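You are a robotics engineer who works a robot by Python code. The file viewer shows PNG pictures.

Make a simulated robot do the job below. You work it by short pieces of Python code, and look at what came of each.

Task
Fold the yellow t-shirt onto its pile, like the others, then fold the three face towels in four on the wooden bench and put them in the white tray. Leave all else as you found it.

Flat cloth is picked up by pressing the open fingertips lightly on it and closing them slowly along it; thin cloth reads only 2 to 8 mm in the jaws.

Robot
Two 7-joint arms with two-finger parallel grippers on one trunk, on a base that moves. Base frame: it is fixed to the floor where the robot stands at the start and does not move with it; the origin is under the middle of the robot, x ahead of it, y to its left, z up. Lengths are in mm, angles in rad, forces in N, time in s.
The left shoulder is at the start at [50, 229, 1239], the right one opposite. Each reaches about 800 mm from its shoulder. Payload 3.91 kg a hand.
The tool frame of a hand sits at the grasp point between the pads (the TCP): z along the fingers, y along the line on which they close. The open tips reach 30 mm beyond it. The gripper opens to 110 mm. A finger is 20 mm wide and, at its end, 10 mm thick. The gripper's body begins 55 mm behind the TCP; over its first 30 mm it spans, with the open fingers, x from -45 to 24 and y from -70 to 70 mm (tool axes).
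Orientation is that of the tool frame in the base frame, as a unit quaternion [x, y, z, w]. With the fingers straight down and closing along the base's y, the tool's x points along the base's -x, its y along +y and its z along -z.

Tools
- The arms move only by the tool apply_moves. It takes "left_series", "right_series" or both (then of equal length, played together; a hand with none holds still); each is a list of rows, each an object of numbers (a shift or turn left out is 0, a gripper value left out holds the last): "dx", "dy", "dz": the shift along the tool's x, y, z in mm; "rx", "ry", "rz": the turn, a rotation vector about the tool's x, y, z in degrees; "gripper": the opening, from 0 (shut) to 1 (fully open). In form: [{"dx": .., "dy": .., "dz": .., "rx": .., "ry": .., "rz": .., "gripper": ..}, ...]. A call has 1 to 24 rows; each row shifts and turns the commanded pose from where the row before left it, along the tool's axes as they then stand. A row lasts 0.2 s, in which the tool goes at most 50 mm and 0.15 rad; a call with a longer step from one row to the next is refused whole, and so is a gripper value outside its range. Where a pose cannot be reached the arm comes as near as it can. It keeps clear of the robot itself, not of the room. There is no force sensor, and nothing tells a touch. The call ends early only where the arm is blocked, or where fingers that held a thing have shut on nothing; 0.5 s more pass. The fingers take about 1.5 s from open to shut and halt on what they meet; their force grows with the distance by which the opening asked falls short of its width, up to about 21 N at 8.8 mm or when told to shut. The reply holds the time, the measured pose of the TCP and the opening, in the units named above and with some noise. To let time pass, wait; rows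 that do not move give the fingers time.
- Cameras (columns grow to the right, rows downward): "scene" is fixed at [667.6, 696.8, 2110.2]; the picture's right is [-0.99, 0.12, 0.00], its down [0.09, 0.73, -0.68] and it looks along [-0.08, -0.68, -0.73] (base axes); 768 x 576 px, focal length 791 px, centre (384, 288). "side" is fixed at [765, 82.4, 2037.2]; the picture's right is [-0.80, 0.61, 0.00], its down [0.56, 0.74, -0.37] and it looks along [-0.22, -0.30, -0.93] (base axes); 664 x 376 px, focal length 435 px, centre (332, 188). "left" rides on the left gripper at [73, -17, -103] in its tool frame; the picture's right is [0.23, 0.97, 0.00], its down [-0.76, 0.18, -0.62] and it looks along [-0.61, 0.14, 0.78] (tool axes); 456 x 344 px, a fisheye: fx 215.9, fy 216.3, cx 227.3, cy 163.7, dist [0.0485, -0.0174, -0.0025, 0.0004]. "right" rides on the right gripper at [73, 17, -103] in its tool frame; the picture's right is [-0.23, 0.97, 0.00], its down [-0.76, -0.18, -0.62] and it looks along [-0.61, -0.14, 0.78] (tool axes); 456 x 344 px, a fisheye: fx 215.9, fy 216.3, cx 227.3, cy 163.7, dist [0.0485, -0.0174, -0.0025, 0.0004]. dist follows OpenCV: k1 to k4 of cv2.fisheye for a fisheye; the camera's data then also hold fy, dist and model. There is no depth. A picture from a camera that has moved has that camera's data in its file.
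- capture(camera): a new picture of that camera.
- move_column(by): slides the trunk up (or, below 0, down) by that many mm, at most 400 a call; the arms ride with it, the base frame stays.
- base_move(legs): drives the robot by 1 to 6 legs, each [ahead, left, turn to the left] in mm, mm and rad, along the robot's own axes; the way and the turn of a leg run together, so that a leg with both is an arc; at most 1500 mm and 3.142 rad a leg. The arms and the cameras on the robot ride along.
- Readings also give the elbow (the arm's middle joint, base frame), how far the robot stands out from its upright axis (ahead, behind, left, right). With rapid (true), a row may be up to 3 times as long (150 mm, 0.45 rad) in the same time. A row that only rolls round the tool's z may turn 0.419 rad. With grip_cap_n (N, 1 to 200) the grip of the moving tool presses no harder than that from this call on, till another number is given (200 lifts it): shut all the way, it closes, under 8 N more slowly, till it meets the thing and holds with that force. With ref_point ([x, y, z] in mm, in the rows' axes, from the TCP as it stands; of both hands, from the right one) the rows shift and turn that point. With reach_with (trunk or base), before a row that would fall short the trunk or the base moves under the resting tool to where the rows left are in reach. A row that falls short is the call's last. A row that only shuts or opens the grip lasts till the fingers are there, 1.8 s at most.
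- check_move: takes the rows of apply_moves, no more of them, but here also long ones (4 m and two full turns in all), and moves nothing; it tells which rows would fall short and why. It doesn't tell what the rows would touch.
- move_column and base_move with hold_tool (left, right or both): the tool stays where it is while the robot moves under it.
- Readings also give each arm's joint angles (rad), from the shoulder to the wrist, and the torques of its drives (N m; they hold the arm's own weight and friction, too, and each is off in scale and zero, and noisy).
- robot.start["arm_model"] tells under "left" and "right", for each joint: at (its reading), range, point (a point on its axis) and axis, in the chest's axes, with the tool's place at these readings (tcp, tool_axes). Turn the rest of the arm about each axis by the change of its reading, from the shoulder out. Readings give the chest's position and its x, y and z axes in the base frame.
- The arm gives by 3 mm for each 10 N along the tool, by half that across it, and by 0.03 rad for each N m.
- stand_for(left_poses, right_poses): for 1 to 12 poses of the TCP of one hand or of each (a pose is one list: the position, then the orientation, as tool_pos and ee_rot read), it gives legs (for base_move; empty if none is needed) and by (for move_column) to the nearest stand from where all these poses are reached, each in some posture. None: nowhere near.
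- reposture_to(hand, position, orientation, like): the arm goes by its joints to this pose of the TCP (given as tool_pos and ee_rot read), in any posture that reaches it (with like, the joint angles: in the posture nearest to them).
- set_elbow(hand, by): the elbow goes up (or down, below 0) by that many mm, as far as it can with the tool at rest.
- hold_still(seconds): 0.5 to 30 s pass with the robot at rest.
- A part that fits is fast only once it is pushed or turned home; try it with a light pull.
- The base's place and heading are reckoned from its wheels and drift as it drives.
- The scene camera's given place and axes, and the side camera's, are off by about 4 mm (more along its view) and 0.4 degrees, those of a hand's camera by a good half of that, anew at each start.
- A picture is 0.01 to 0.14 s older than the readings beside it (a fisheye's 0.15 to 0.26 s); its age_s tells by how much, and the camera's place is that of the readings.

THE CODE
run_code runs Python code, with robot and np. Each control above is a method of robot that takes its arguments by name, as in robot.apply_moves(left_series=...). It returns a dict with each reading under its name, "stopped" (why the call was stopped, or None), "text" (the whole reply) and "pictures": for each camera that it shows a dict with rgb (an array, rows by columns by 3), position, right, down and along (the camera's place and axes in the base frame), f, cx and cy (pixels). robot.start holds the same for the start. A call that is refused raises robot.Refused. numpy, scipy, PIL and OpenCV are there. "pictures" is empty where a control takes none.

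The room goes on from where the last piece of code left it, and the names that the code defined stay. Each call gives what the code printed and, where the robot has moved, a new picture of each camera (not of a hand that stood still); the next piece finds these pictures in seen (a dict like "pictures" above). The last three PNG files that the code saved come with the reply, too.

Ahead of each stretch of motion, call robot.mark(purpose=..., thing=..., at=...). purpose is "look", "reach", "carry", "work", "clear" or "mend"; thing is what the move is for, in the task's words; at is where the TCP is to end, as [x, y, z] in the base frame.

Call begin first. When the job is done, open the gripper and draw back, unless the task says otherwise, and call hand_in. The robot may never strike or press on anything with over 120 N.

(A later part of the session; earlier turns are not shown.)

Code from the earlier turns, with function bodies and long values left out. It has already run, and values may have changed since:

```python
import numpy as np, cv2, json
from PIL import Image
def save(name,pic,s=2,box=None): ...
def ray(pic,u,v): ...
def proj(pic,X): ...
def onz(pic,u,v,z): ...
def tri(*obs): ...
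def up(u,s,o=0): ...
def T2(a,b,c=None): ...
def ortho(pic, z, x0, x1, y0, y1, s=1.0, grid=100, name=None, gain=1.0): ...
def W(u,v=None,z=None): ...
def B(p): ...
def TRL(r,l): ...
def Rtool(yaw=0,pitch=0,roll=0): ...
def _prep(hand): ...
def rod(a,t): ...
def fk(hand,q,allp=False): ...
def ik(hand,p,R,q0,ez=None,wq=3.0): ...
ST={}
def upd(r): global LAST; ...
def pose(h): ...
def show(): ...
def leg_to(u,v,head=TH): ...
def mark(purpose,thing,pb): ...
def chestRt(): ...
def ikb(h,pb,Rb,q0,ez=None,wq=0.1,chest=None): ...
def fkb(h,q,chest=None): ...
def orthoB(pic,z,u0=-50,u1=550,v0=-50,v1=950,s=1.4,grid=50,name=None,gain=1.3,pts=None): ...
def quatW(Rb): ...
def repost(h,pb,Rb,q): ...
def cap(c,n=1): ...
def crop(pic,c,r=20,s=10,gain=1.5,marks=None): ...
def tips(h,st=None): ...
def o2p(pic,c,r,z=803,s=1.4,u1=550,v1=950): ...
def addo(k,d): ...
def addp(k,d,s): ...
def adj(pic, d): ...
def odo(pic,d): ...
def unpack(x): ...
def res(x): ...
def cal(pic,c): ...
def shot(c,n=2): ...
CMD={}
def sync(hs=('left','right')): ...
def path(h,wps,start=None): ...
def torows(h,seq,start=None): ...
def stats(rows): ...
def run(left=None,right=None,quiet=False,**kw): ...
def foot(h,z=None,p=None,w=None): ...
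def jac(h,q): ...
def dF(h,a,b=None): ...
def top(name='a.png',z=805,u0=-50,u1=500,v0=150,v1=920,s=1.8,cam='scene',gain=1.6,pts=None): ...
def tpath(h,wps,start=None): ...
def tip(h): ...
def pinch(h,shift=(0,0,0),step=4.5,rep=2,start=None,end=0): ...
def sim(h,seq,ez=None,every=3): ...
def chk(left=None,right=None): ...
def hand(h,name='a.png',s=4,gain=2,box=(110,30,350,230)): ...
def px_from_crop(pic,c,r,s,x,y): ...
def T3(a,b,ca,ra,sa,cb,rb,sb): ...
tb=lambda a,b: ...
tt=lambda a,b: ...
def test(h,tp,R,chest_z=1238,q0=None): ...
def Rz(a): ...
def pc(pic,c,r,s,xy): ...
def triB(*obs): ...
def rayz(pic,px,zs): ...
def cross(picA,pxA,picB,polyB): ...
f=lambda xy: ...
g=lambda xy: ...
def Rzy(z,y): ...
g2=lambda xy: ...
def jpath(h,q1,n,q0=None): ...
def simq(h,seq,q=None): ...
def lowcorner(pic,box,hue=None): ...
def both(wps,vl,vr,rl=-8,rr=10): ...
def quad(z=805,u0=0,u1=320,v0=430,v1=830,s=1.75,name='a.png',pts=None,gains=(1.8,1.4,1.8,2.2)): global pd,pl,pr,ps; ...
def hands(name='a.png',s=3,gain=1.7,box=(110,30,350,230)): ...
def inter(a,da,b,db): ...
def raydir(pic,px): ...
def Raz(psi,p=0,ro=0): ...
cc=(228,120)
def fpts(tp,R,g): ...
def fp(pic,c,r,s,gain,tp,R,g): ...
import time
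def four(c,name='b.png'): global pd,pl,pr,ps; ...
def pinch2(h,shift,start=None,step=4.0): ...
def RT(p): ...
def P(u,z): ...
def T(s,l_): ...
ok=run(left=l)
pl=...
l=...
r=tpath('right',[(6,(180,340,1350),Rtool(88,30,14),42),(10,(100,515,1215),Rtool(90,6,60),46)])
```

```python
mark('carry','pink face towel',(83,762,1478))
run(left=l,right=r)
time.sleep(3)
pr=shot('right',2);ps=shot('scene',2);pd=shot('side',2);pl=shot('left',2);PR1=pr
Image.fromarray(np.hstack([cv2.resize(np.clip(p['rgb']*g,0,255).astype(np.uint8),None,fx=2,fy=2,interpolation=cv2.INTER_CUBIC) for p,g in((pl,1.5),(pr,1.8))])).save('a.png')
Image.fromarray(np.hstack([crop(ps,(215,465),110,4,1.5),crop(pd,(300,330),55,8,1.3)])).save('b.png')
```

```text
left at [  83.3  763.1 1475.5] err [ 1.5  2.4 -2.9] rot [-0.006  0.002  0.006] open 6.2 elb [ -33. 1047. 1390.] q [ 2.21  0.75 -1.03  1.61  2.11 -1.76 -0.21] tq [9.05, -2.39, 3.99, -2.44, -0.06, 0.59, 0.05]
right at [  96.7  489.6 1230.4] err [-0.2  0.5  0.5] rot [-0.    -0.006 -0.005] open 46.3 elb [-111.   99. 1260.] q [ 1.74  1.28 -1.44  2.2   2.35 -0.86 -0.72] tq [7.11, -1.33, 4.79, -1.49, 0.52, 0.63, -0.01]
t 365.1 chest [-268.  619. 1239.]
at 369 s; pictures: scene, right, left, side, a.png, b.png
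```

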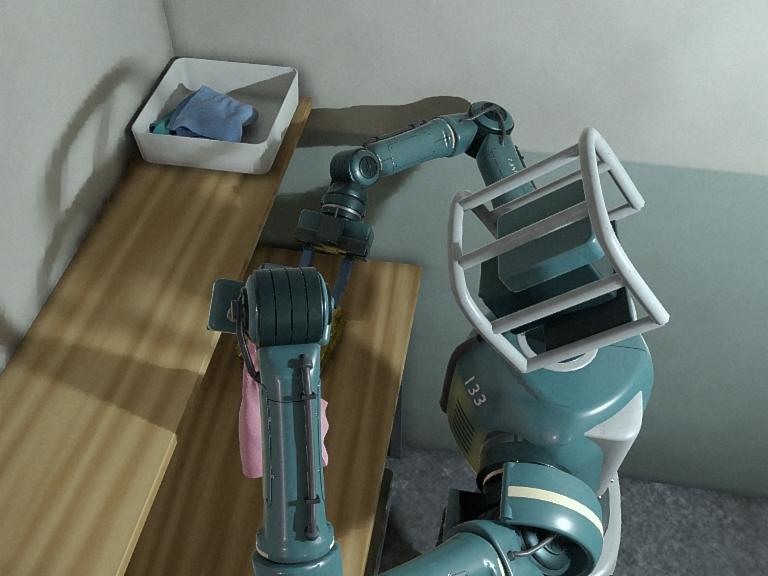

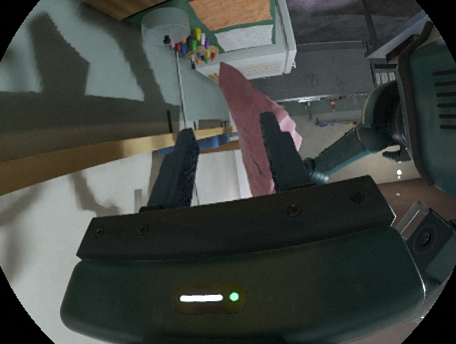

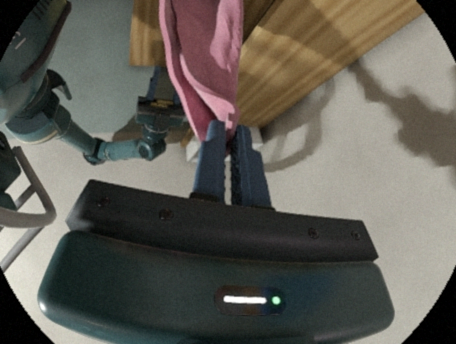

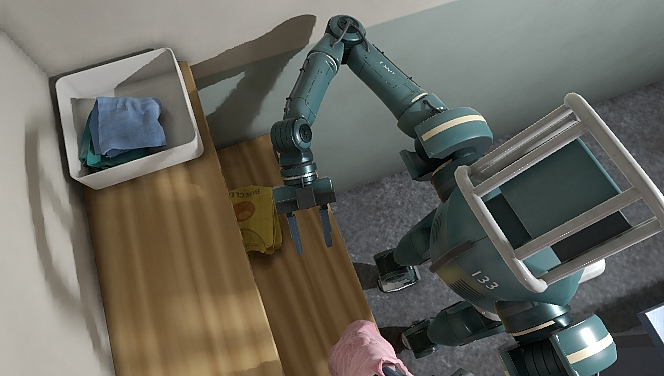

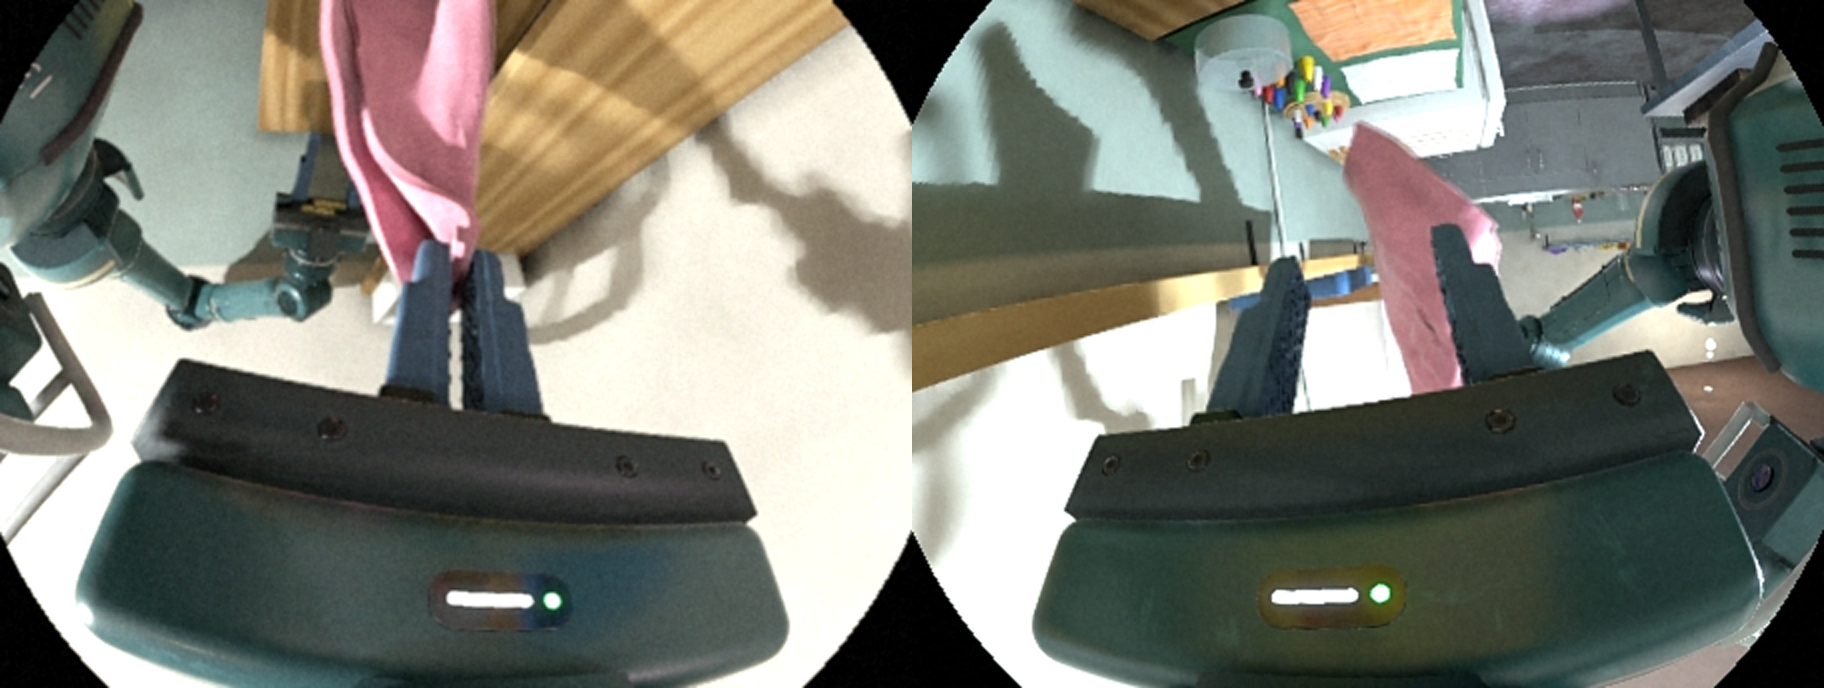

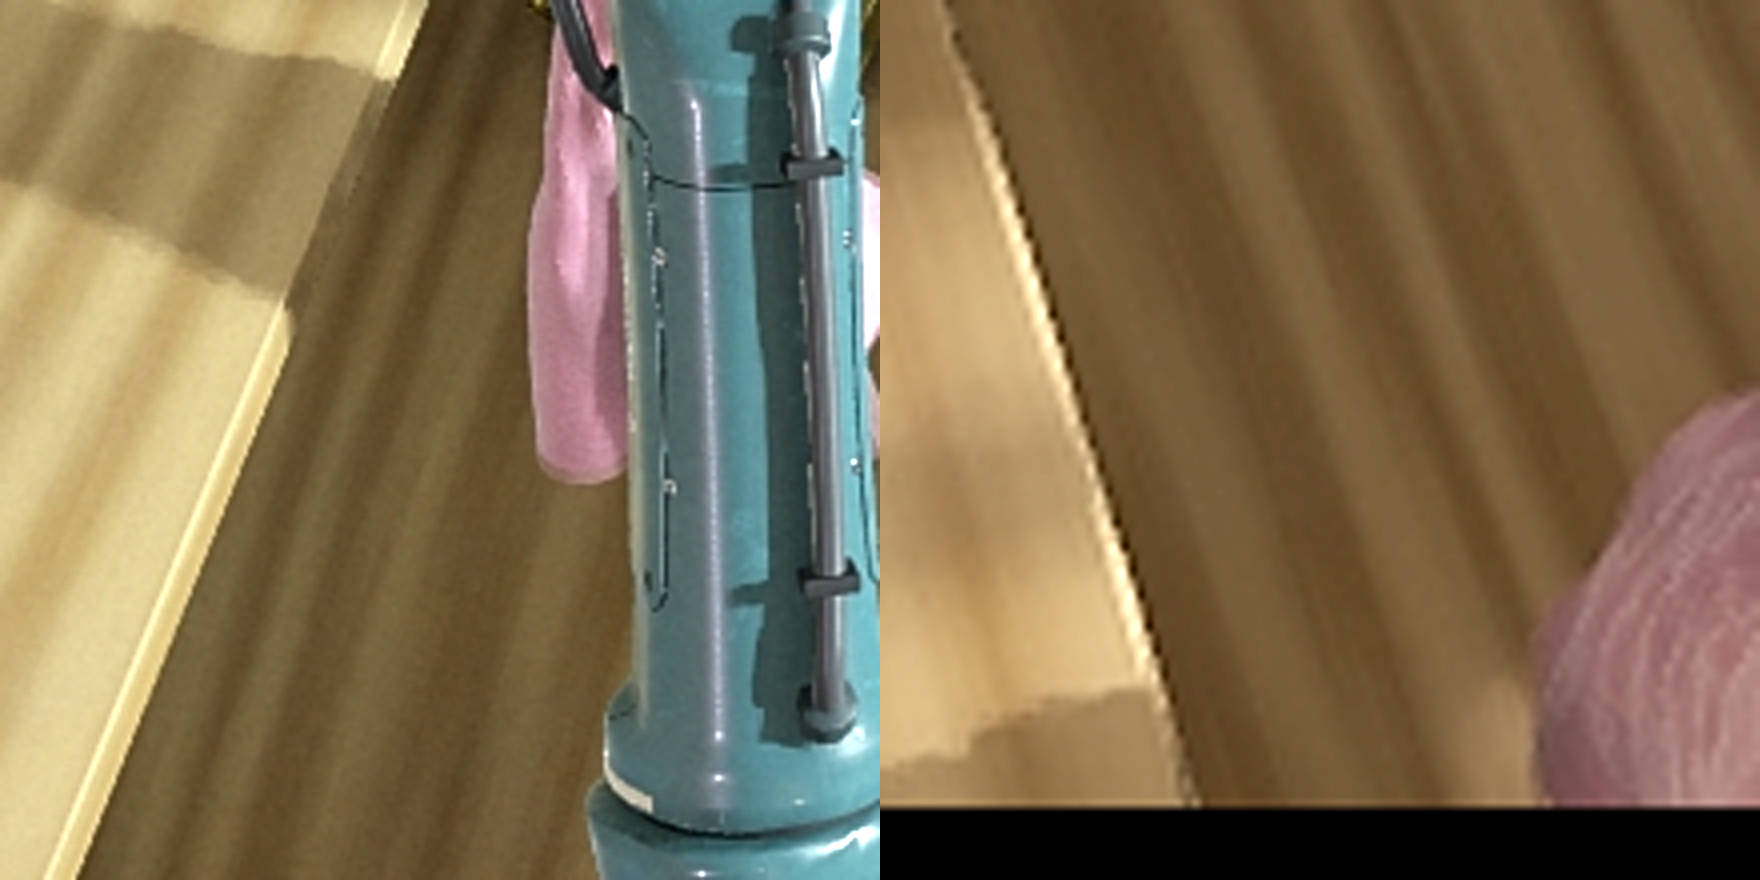

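```python
pr=shot('right',5);ps=shot('scene',5);pd=shot('side',5);pl=shot('left',5);PR1=pr
a=crop(pr,(262,128),72,6,2.0)[::-1,::-1];b=crop(ps,(290,430),72,6,1.4)
c=crop(pd,(365,345),36,12,1.2);d=crop(pl,(205,70),72,6,1.5)
Image.fromarray(np.vstack([np.hstack([a,b]),np.hstack([c,d])])).save('a.png')
```

```text
at 373 s; pictures: a.png
```

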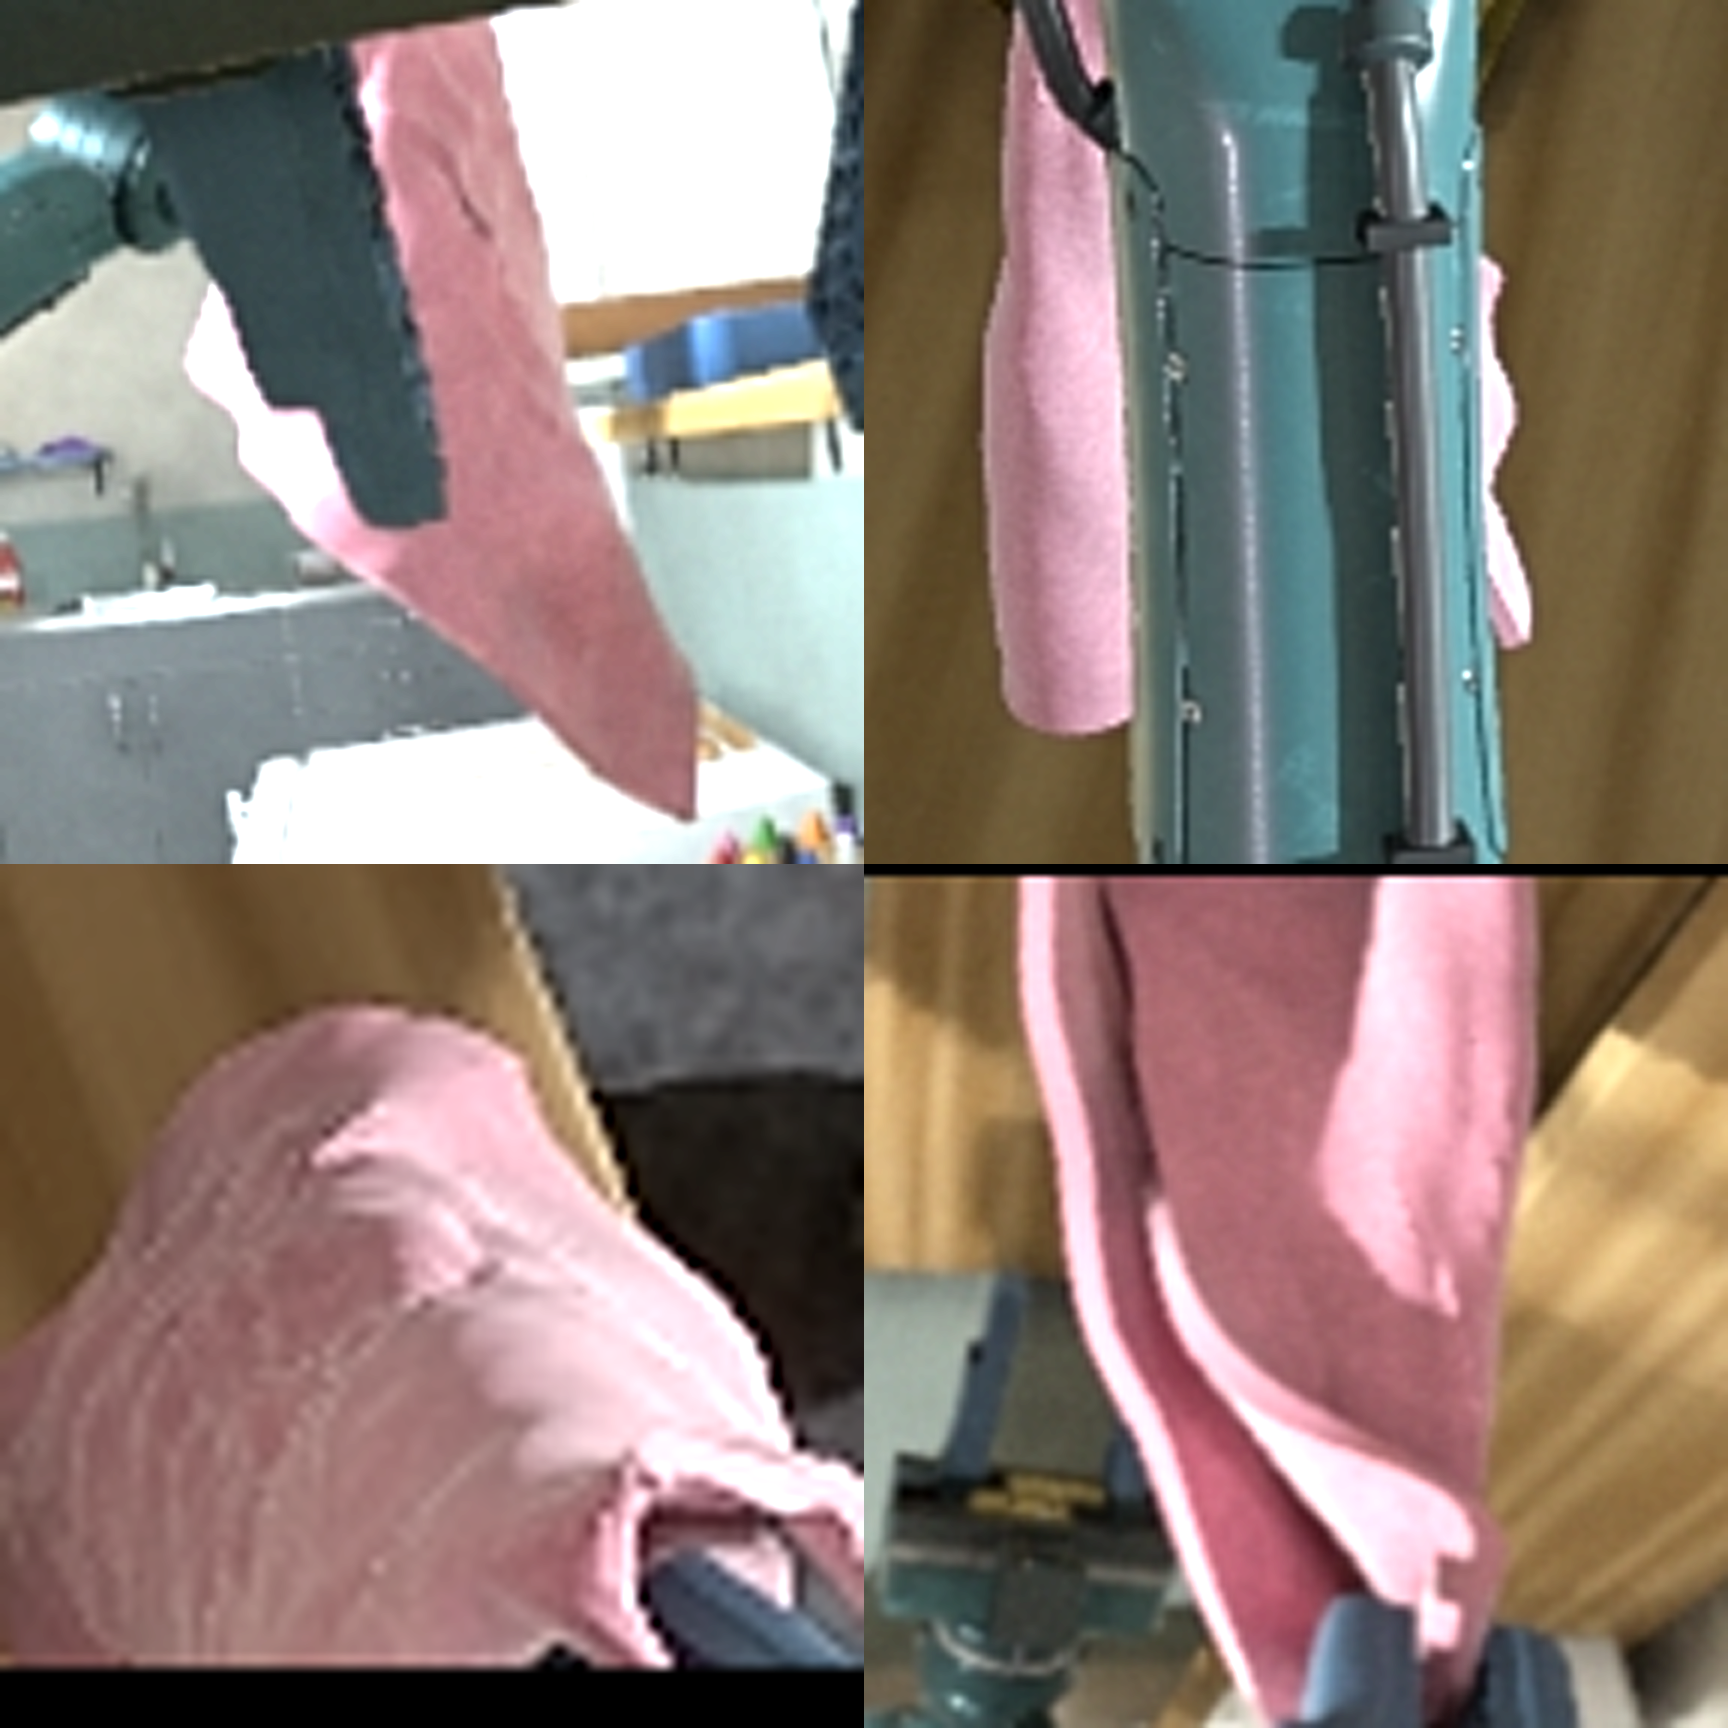

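```python
print('b',triB((ps,328.2,464.7),(pr,262+72-185/6,128+72-365/6)))
l=tpath('left',[(7,(98,738,1335),Rtool(-55,18,-16),0),(8,(105,730,1228),Rtool(-12,8,0),0)])
r=tpath('right',[(15,(108,520,1000),Rtool(90,4,60),46)])
chk(left=l,right=r);_=sim('left',l,every=3);_=sim('right',r,every=3)
```

```text
b (array([  12.7,  792.4, 1248.8]), [6.7, 6.7])
left 15 (np.float64(18.2), np.float64(0.095))
right 15 (np.float64(14.3), np.float64(0.002))
every row is in reach
left 2 [ 2.2   0.77 -1.11  1.76  2.08 -1.74  0.06] 0.0 elb [ -33. 1051. 1385.] wr [  18.  833. 1585.]
left 5 [ 2.19  0.76 -1.21  1.86  2.05 -1.73  0.32] 0.0 elb [ -29. 1050. 1382.] wr [  26.  805. 1548.]
left 8 [ 2.18  0.73 -1.31  1.93  2.02 -1.73  0.6 ] 0.0 elb [ -22. 1042. 1382.] wr [  37.  777. 1512.]
left 11 [ 2.16  0.69 -1.42  1.96  2.01 -1.73  0.89] 0.0 elb [ -11. 1030. 1383.] wr [  52.  752. 1478.]
left 14 [ 2.14  0.63 -1.52  1.94  2.01 -1.72  1.15] 0.0 elb [   2. 1015. 1381.] wr [  74.  730. 1446.]
right 2 [ 1.65  1.29 -1.5   2.22  2.32 -0.8  -0.82] 0.0 elb [-113.   98. 1249.] wr [  80.  326. 1281.]
right 5 [ 1.55  1.29 -1.56  2.22  2.29 -0.73 -0.92] 0.0 elb [-112.   98. 1238.] wr [  83.  327. 1239.]
right 8 [ 1.46  1.27 -1.6   2.2   2.27 -0.66 -1.03] 0.0 elb [-107.  100. 1226.] wr [  86.  328. 1196.]
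right 11 [ 1.36  1.24 -1.64  2.15  2.27 -0.61 -1.15] 0.0 elb [-101.  104. 1213.] wr [  90.  329. 1153.]
right 14 [ 1.26  1.2  -1.66  2.09  2.29 -0.56 -1.28] 0.0 elb [ -92.  109. 1197.] wr [  93.  330. 1110.]
at 373 s; pictures: scene, side
```

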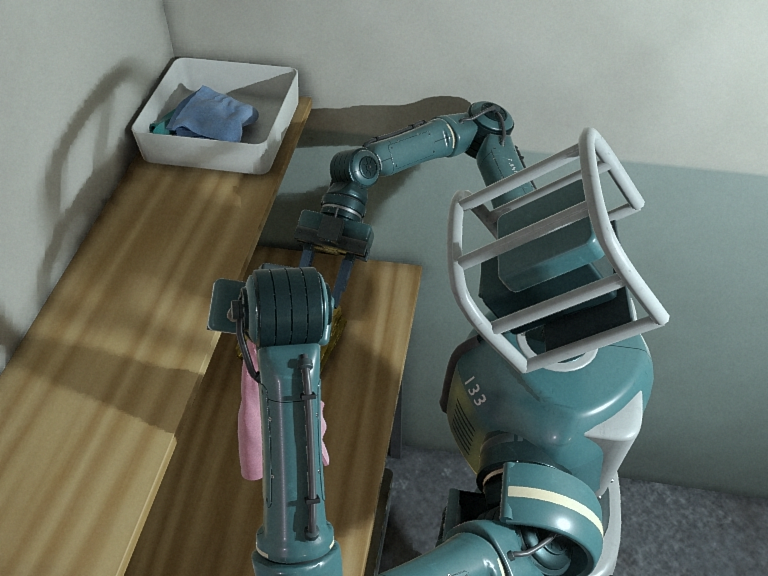

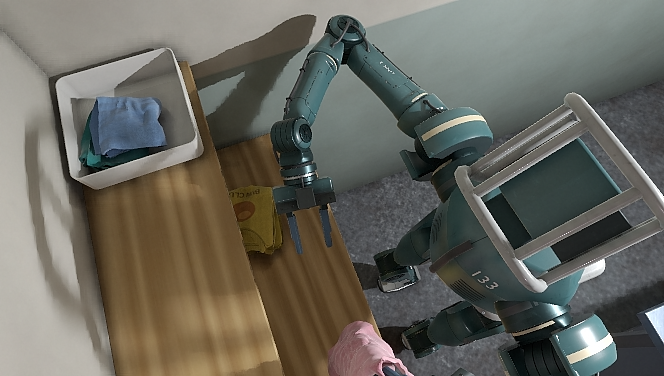

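```python
l=tpath('left',[(7,(98,738,1335),Rtool(-55,16,-16),0),(9,(105,730,1228),Rtool(-10,2,2),0)])
mark('reach','pink face towel',(108,620,985))
run(left=l,right=r)
time.sleep(3)
def views(name='a.png'):
    global pr,ps,pd,pl
    pr=shot('right',3);ps=shot('scene',3);pd=shot('side',3);pl=shot('left',3)
    X=W(tip('left')-[0,0,200])
    a=crop(pr,(240,125),86,5,2.0)[::-1,::-1];b=crop(ps,proj(ps,X),86,5,1.5)
    c=crop(pd,np.minimum(proj(pd,X),[999,345]),43,10,1.3);d=crop(pl,(228,86),86,5,1.5)
    Image.fromarray(np.vstack([np.hstack([a,b]),np.hstack([c,d])])).save(name)
    return (240,125),proj(ps,X),np.minimum(proj(pd,X),[999,345]),(228,86)
CV=views()
```

```text
left at [ 105.5  730.4 1255.5] err [ 1.6  1.4 -2.5] rot [-0.007  0.002  0.002] open 6.2 elb [  10. 1005. 1380.] q [ 2.12  0.59 -1.54  1.85  2.07 -1.78  1.14] tq [10.39, -0.46, 5.67, -2.93, 0.08, 0.05, 0.07]
right at [ 107.   495.5 1015.3] err [1.1 1.4 0.3] rot [ 0.003 -0.006 -0.002] open 46.3 elb [ -90.  110. 1198.] q [ 1.28  1.19 -1.69  2.09  2.3  -0.55 -1.29] tq [8.87, 2.19, 4.83, 2.15, 0.38, 0.23, 0.09]
t 376.4 chest [-268.  619. 1238.]
at 379 s; pictures: scene, right, left, side, a.png
```

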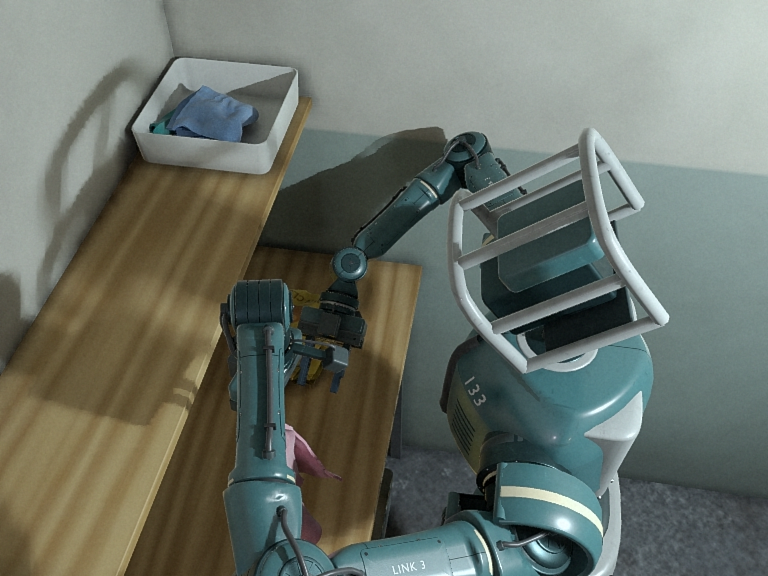

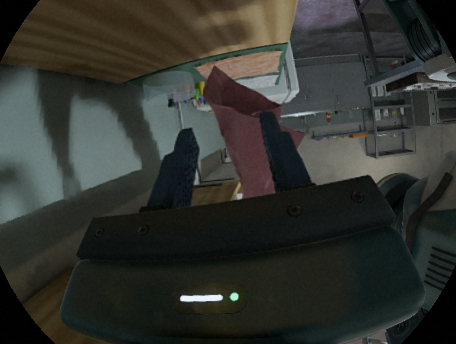

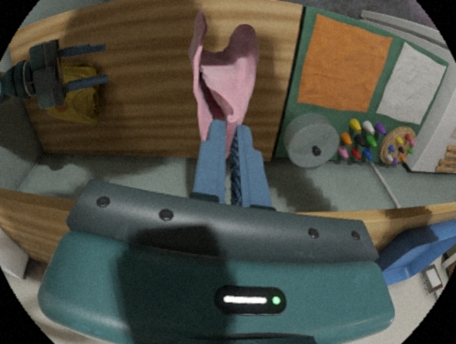

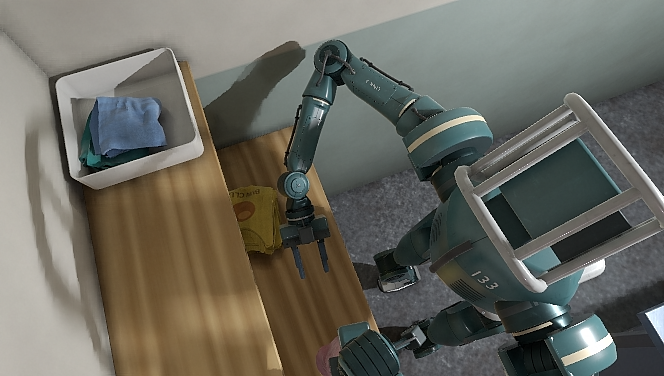

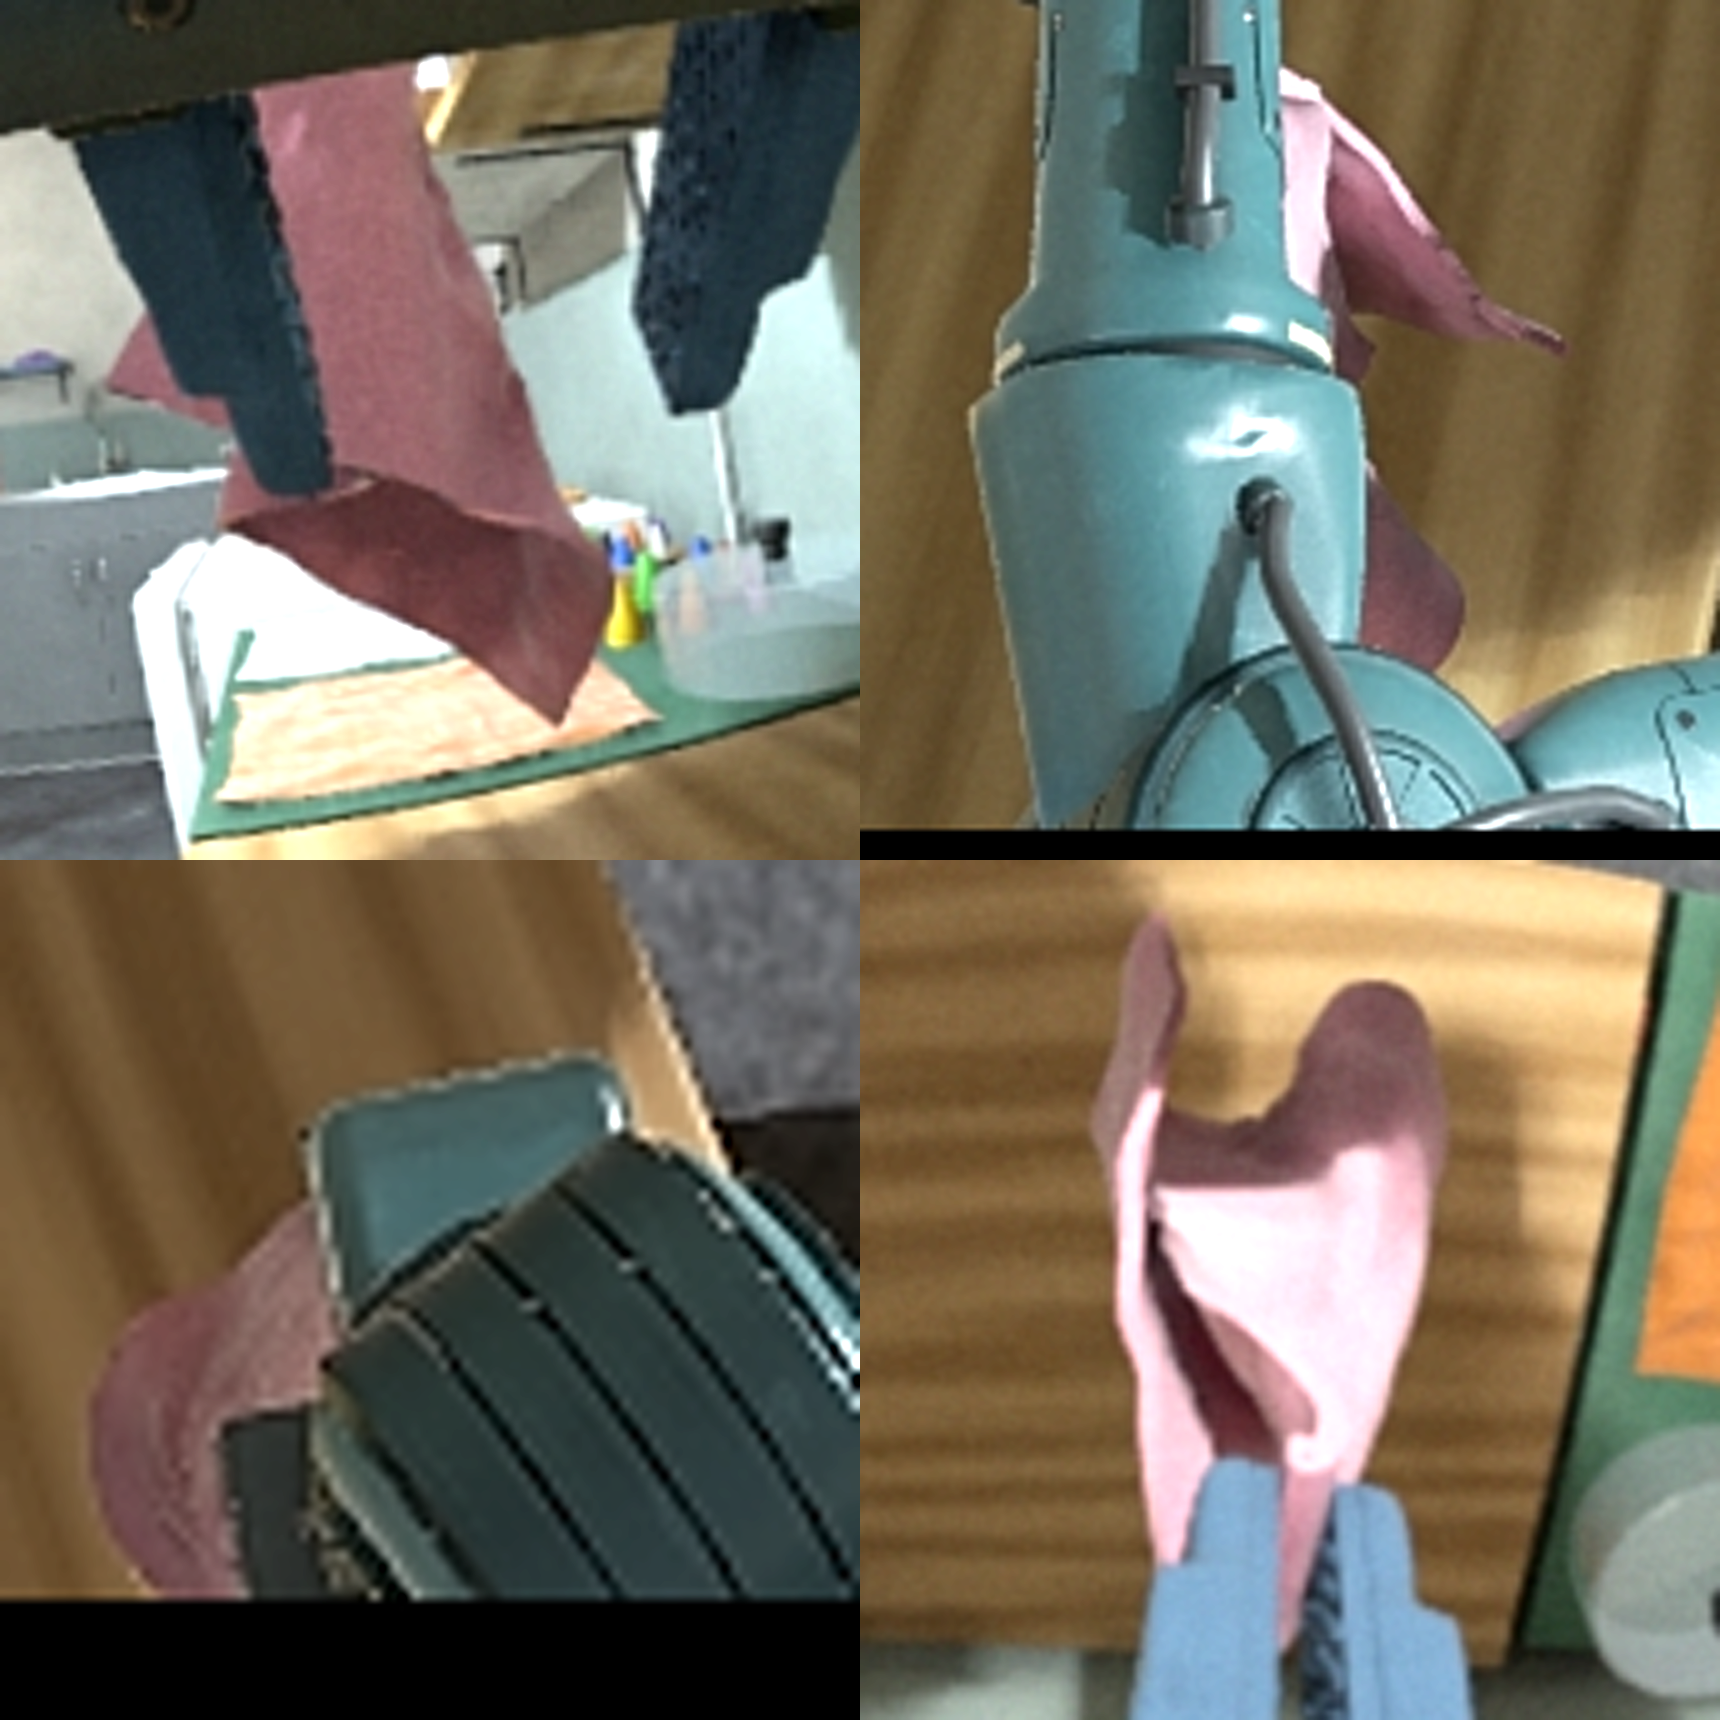

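```python
import inspect
print(CMD)
views()
```

```text
{'left': [array([ 103.953,  728.954, 1257.963]), array([[-0.984,  0.174,  0.035],
       [ 0.175,  0.984,  0.035],
       [-0.028,  0.04 , -0.999]]), np.float64(0.0)], 'right': [array([ 105.907,  494.083, 1014.963]), array([[-0.   , -0.998,  0.07 ],
       [-0.5  ,  0.06 ,  0.864],
       [-0.866, -0.035, -0.499]]), np.float64(46.0)]}
at 379 s; pictures: a.png
```

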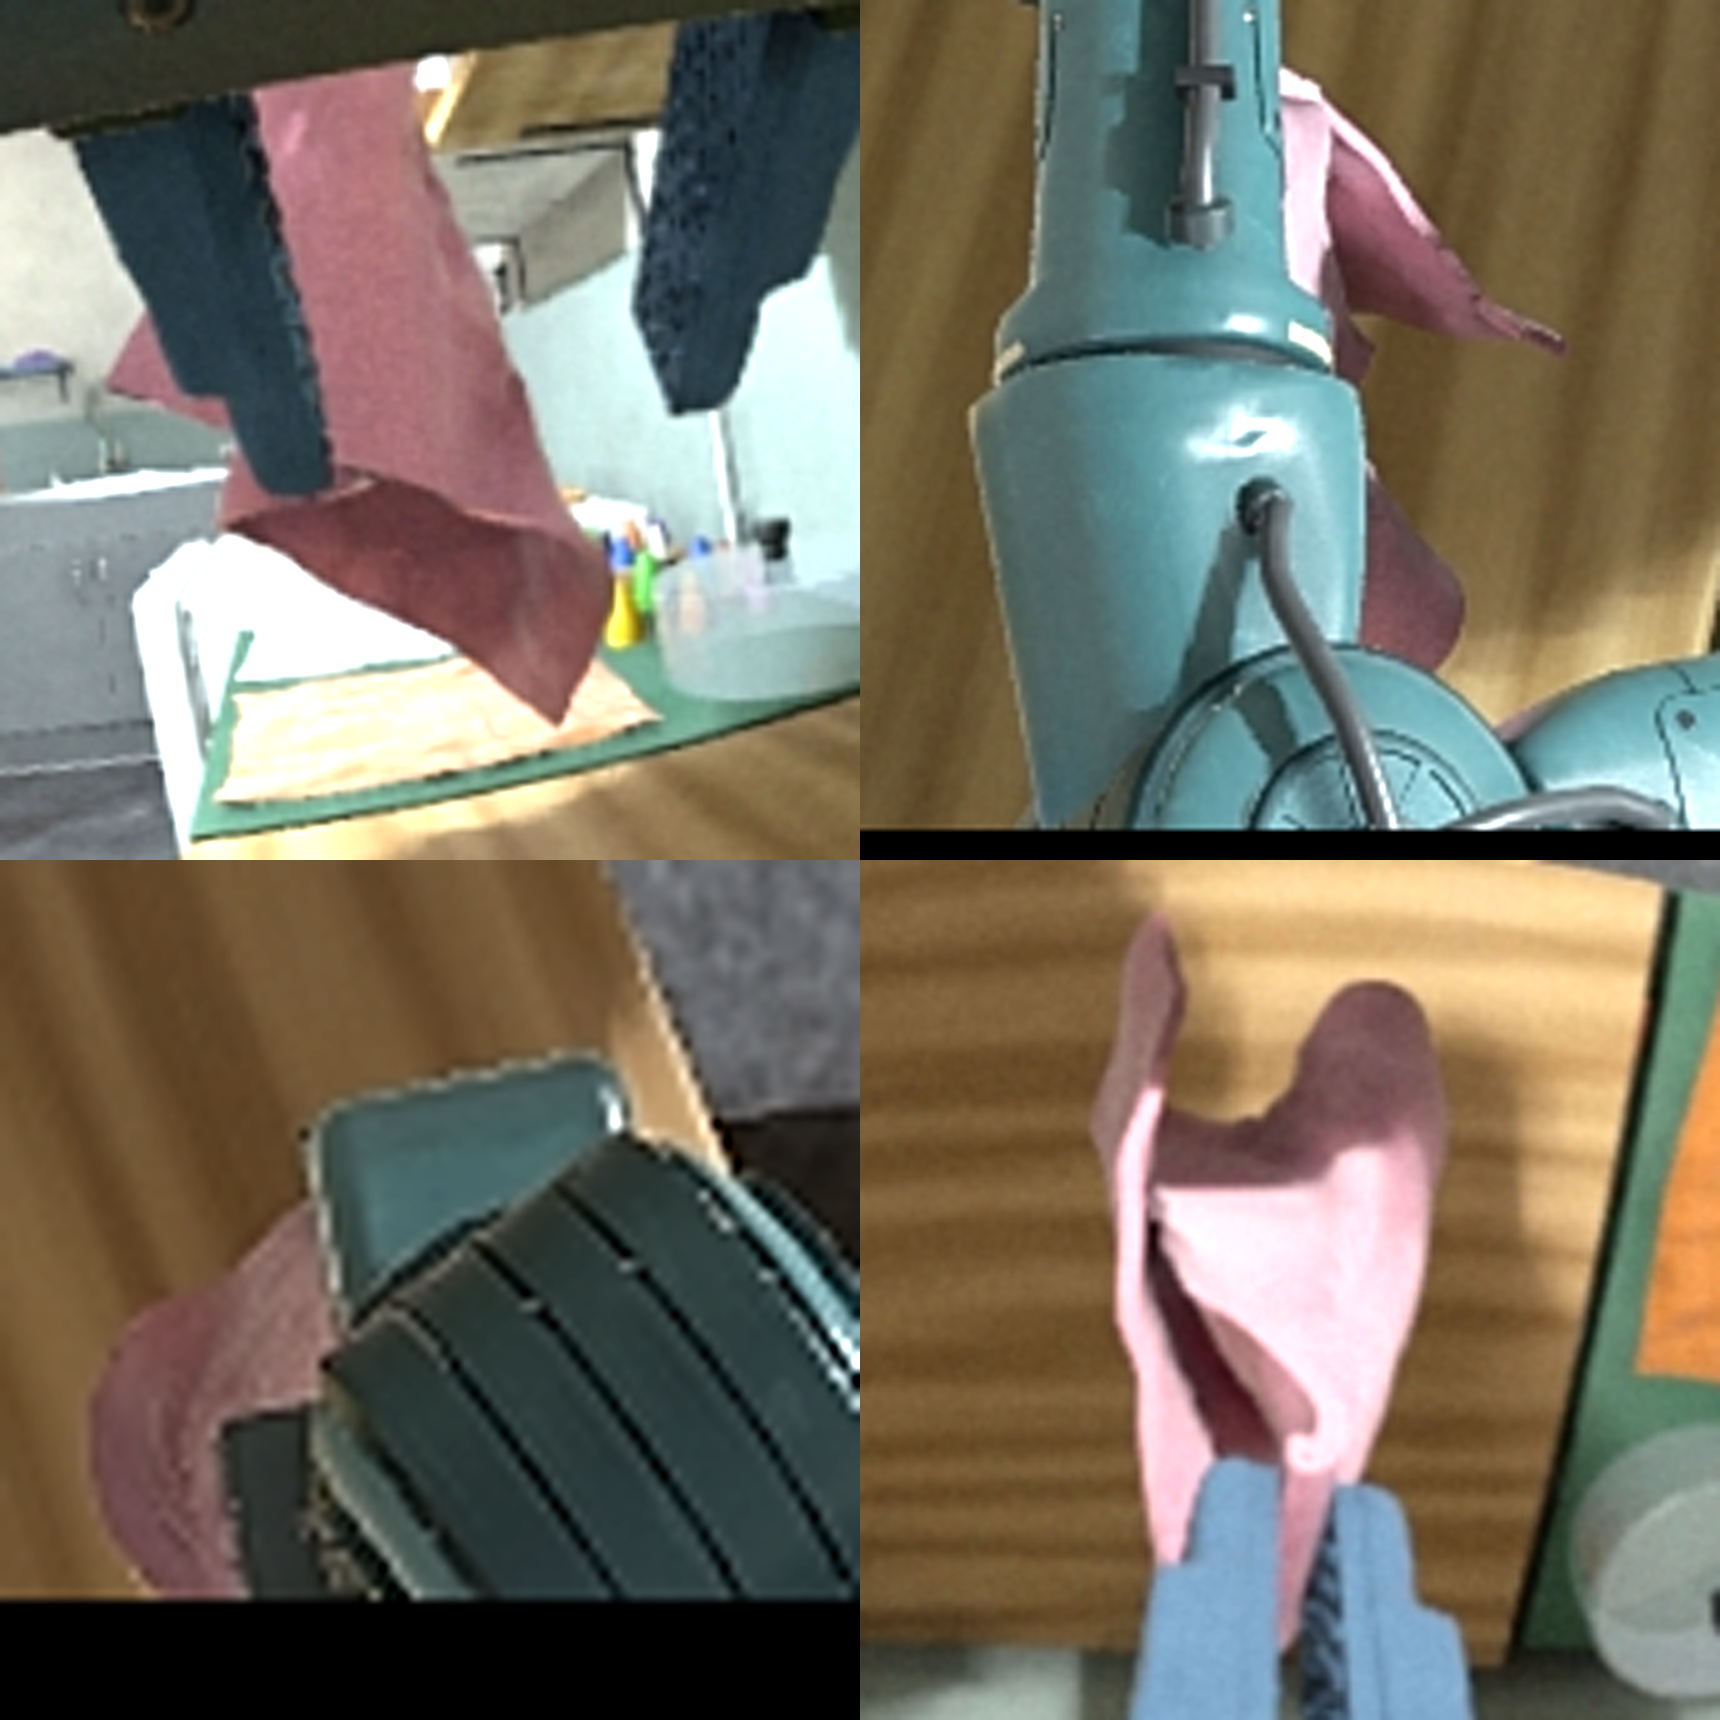

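```python
CV=views()
o1=pc(ps,CV[1],86,5,(705,352));o2=pc(pl,(228,86),86,5,(297,52));o3=(pr,240+86-108/5-.5,125+86-390/5-.5)
print(triB(o1,o2,o3),triB(o1,o3),triB(o2,o3))
Image.fromarray(ps['rgb']).resize((1536,1152),Image.BICUBIC).save('b.png')
Image.fromarray(np.hstack([pl['rgb'],pr['rgb']])).resize((1824,688),Image.BICUBIC).save('c.png')
print(ST['left_joint angles'],ST['right_joint angles'])
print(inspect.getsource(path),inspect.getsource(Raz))
```

```text
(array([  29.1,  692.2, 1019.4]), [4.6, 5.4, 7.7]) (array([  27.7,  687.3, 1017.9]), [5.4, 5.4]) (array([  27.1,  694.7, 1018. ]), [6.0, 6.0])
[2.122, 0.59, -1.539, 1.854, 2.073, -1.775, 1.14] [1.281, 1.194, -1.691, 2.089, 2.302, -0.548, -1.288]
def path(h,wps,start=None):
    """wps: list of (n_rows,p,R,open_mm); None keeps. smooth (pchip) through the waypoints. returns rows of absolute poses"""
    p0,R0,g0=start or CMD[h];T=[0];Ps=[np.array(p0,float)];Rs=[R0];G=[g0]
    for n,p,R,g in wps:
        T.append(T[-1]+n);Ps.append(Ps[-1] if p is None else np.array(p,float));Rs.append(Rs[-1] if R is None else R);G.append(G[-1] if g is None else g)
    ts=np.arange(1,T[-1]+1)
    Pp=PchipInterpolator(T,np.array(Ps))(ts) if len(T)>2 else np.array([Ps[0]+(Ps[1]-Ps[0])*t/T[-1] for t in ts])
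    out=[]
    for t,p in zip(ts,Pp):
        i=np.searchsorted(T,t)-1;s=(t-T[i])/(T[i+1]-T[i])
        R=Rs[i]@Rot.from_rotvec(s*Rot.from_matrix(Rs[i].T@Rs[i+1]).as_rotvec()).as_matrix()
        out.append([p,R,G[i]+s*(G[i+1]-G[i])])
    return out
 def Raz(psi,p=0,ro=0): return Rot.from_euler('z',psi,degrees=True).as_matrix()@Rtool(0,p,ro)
at 379 s; pictures: a.png, b.png, c.png
```

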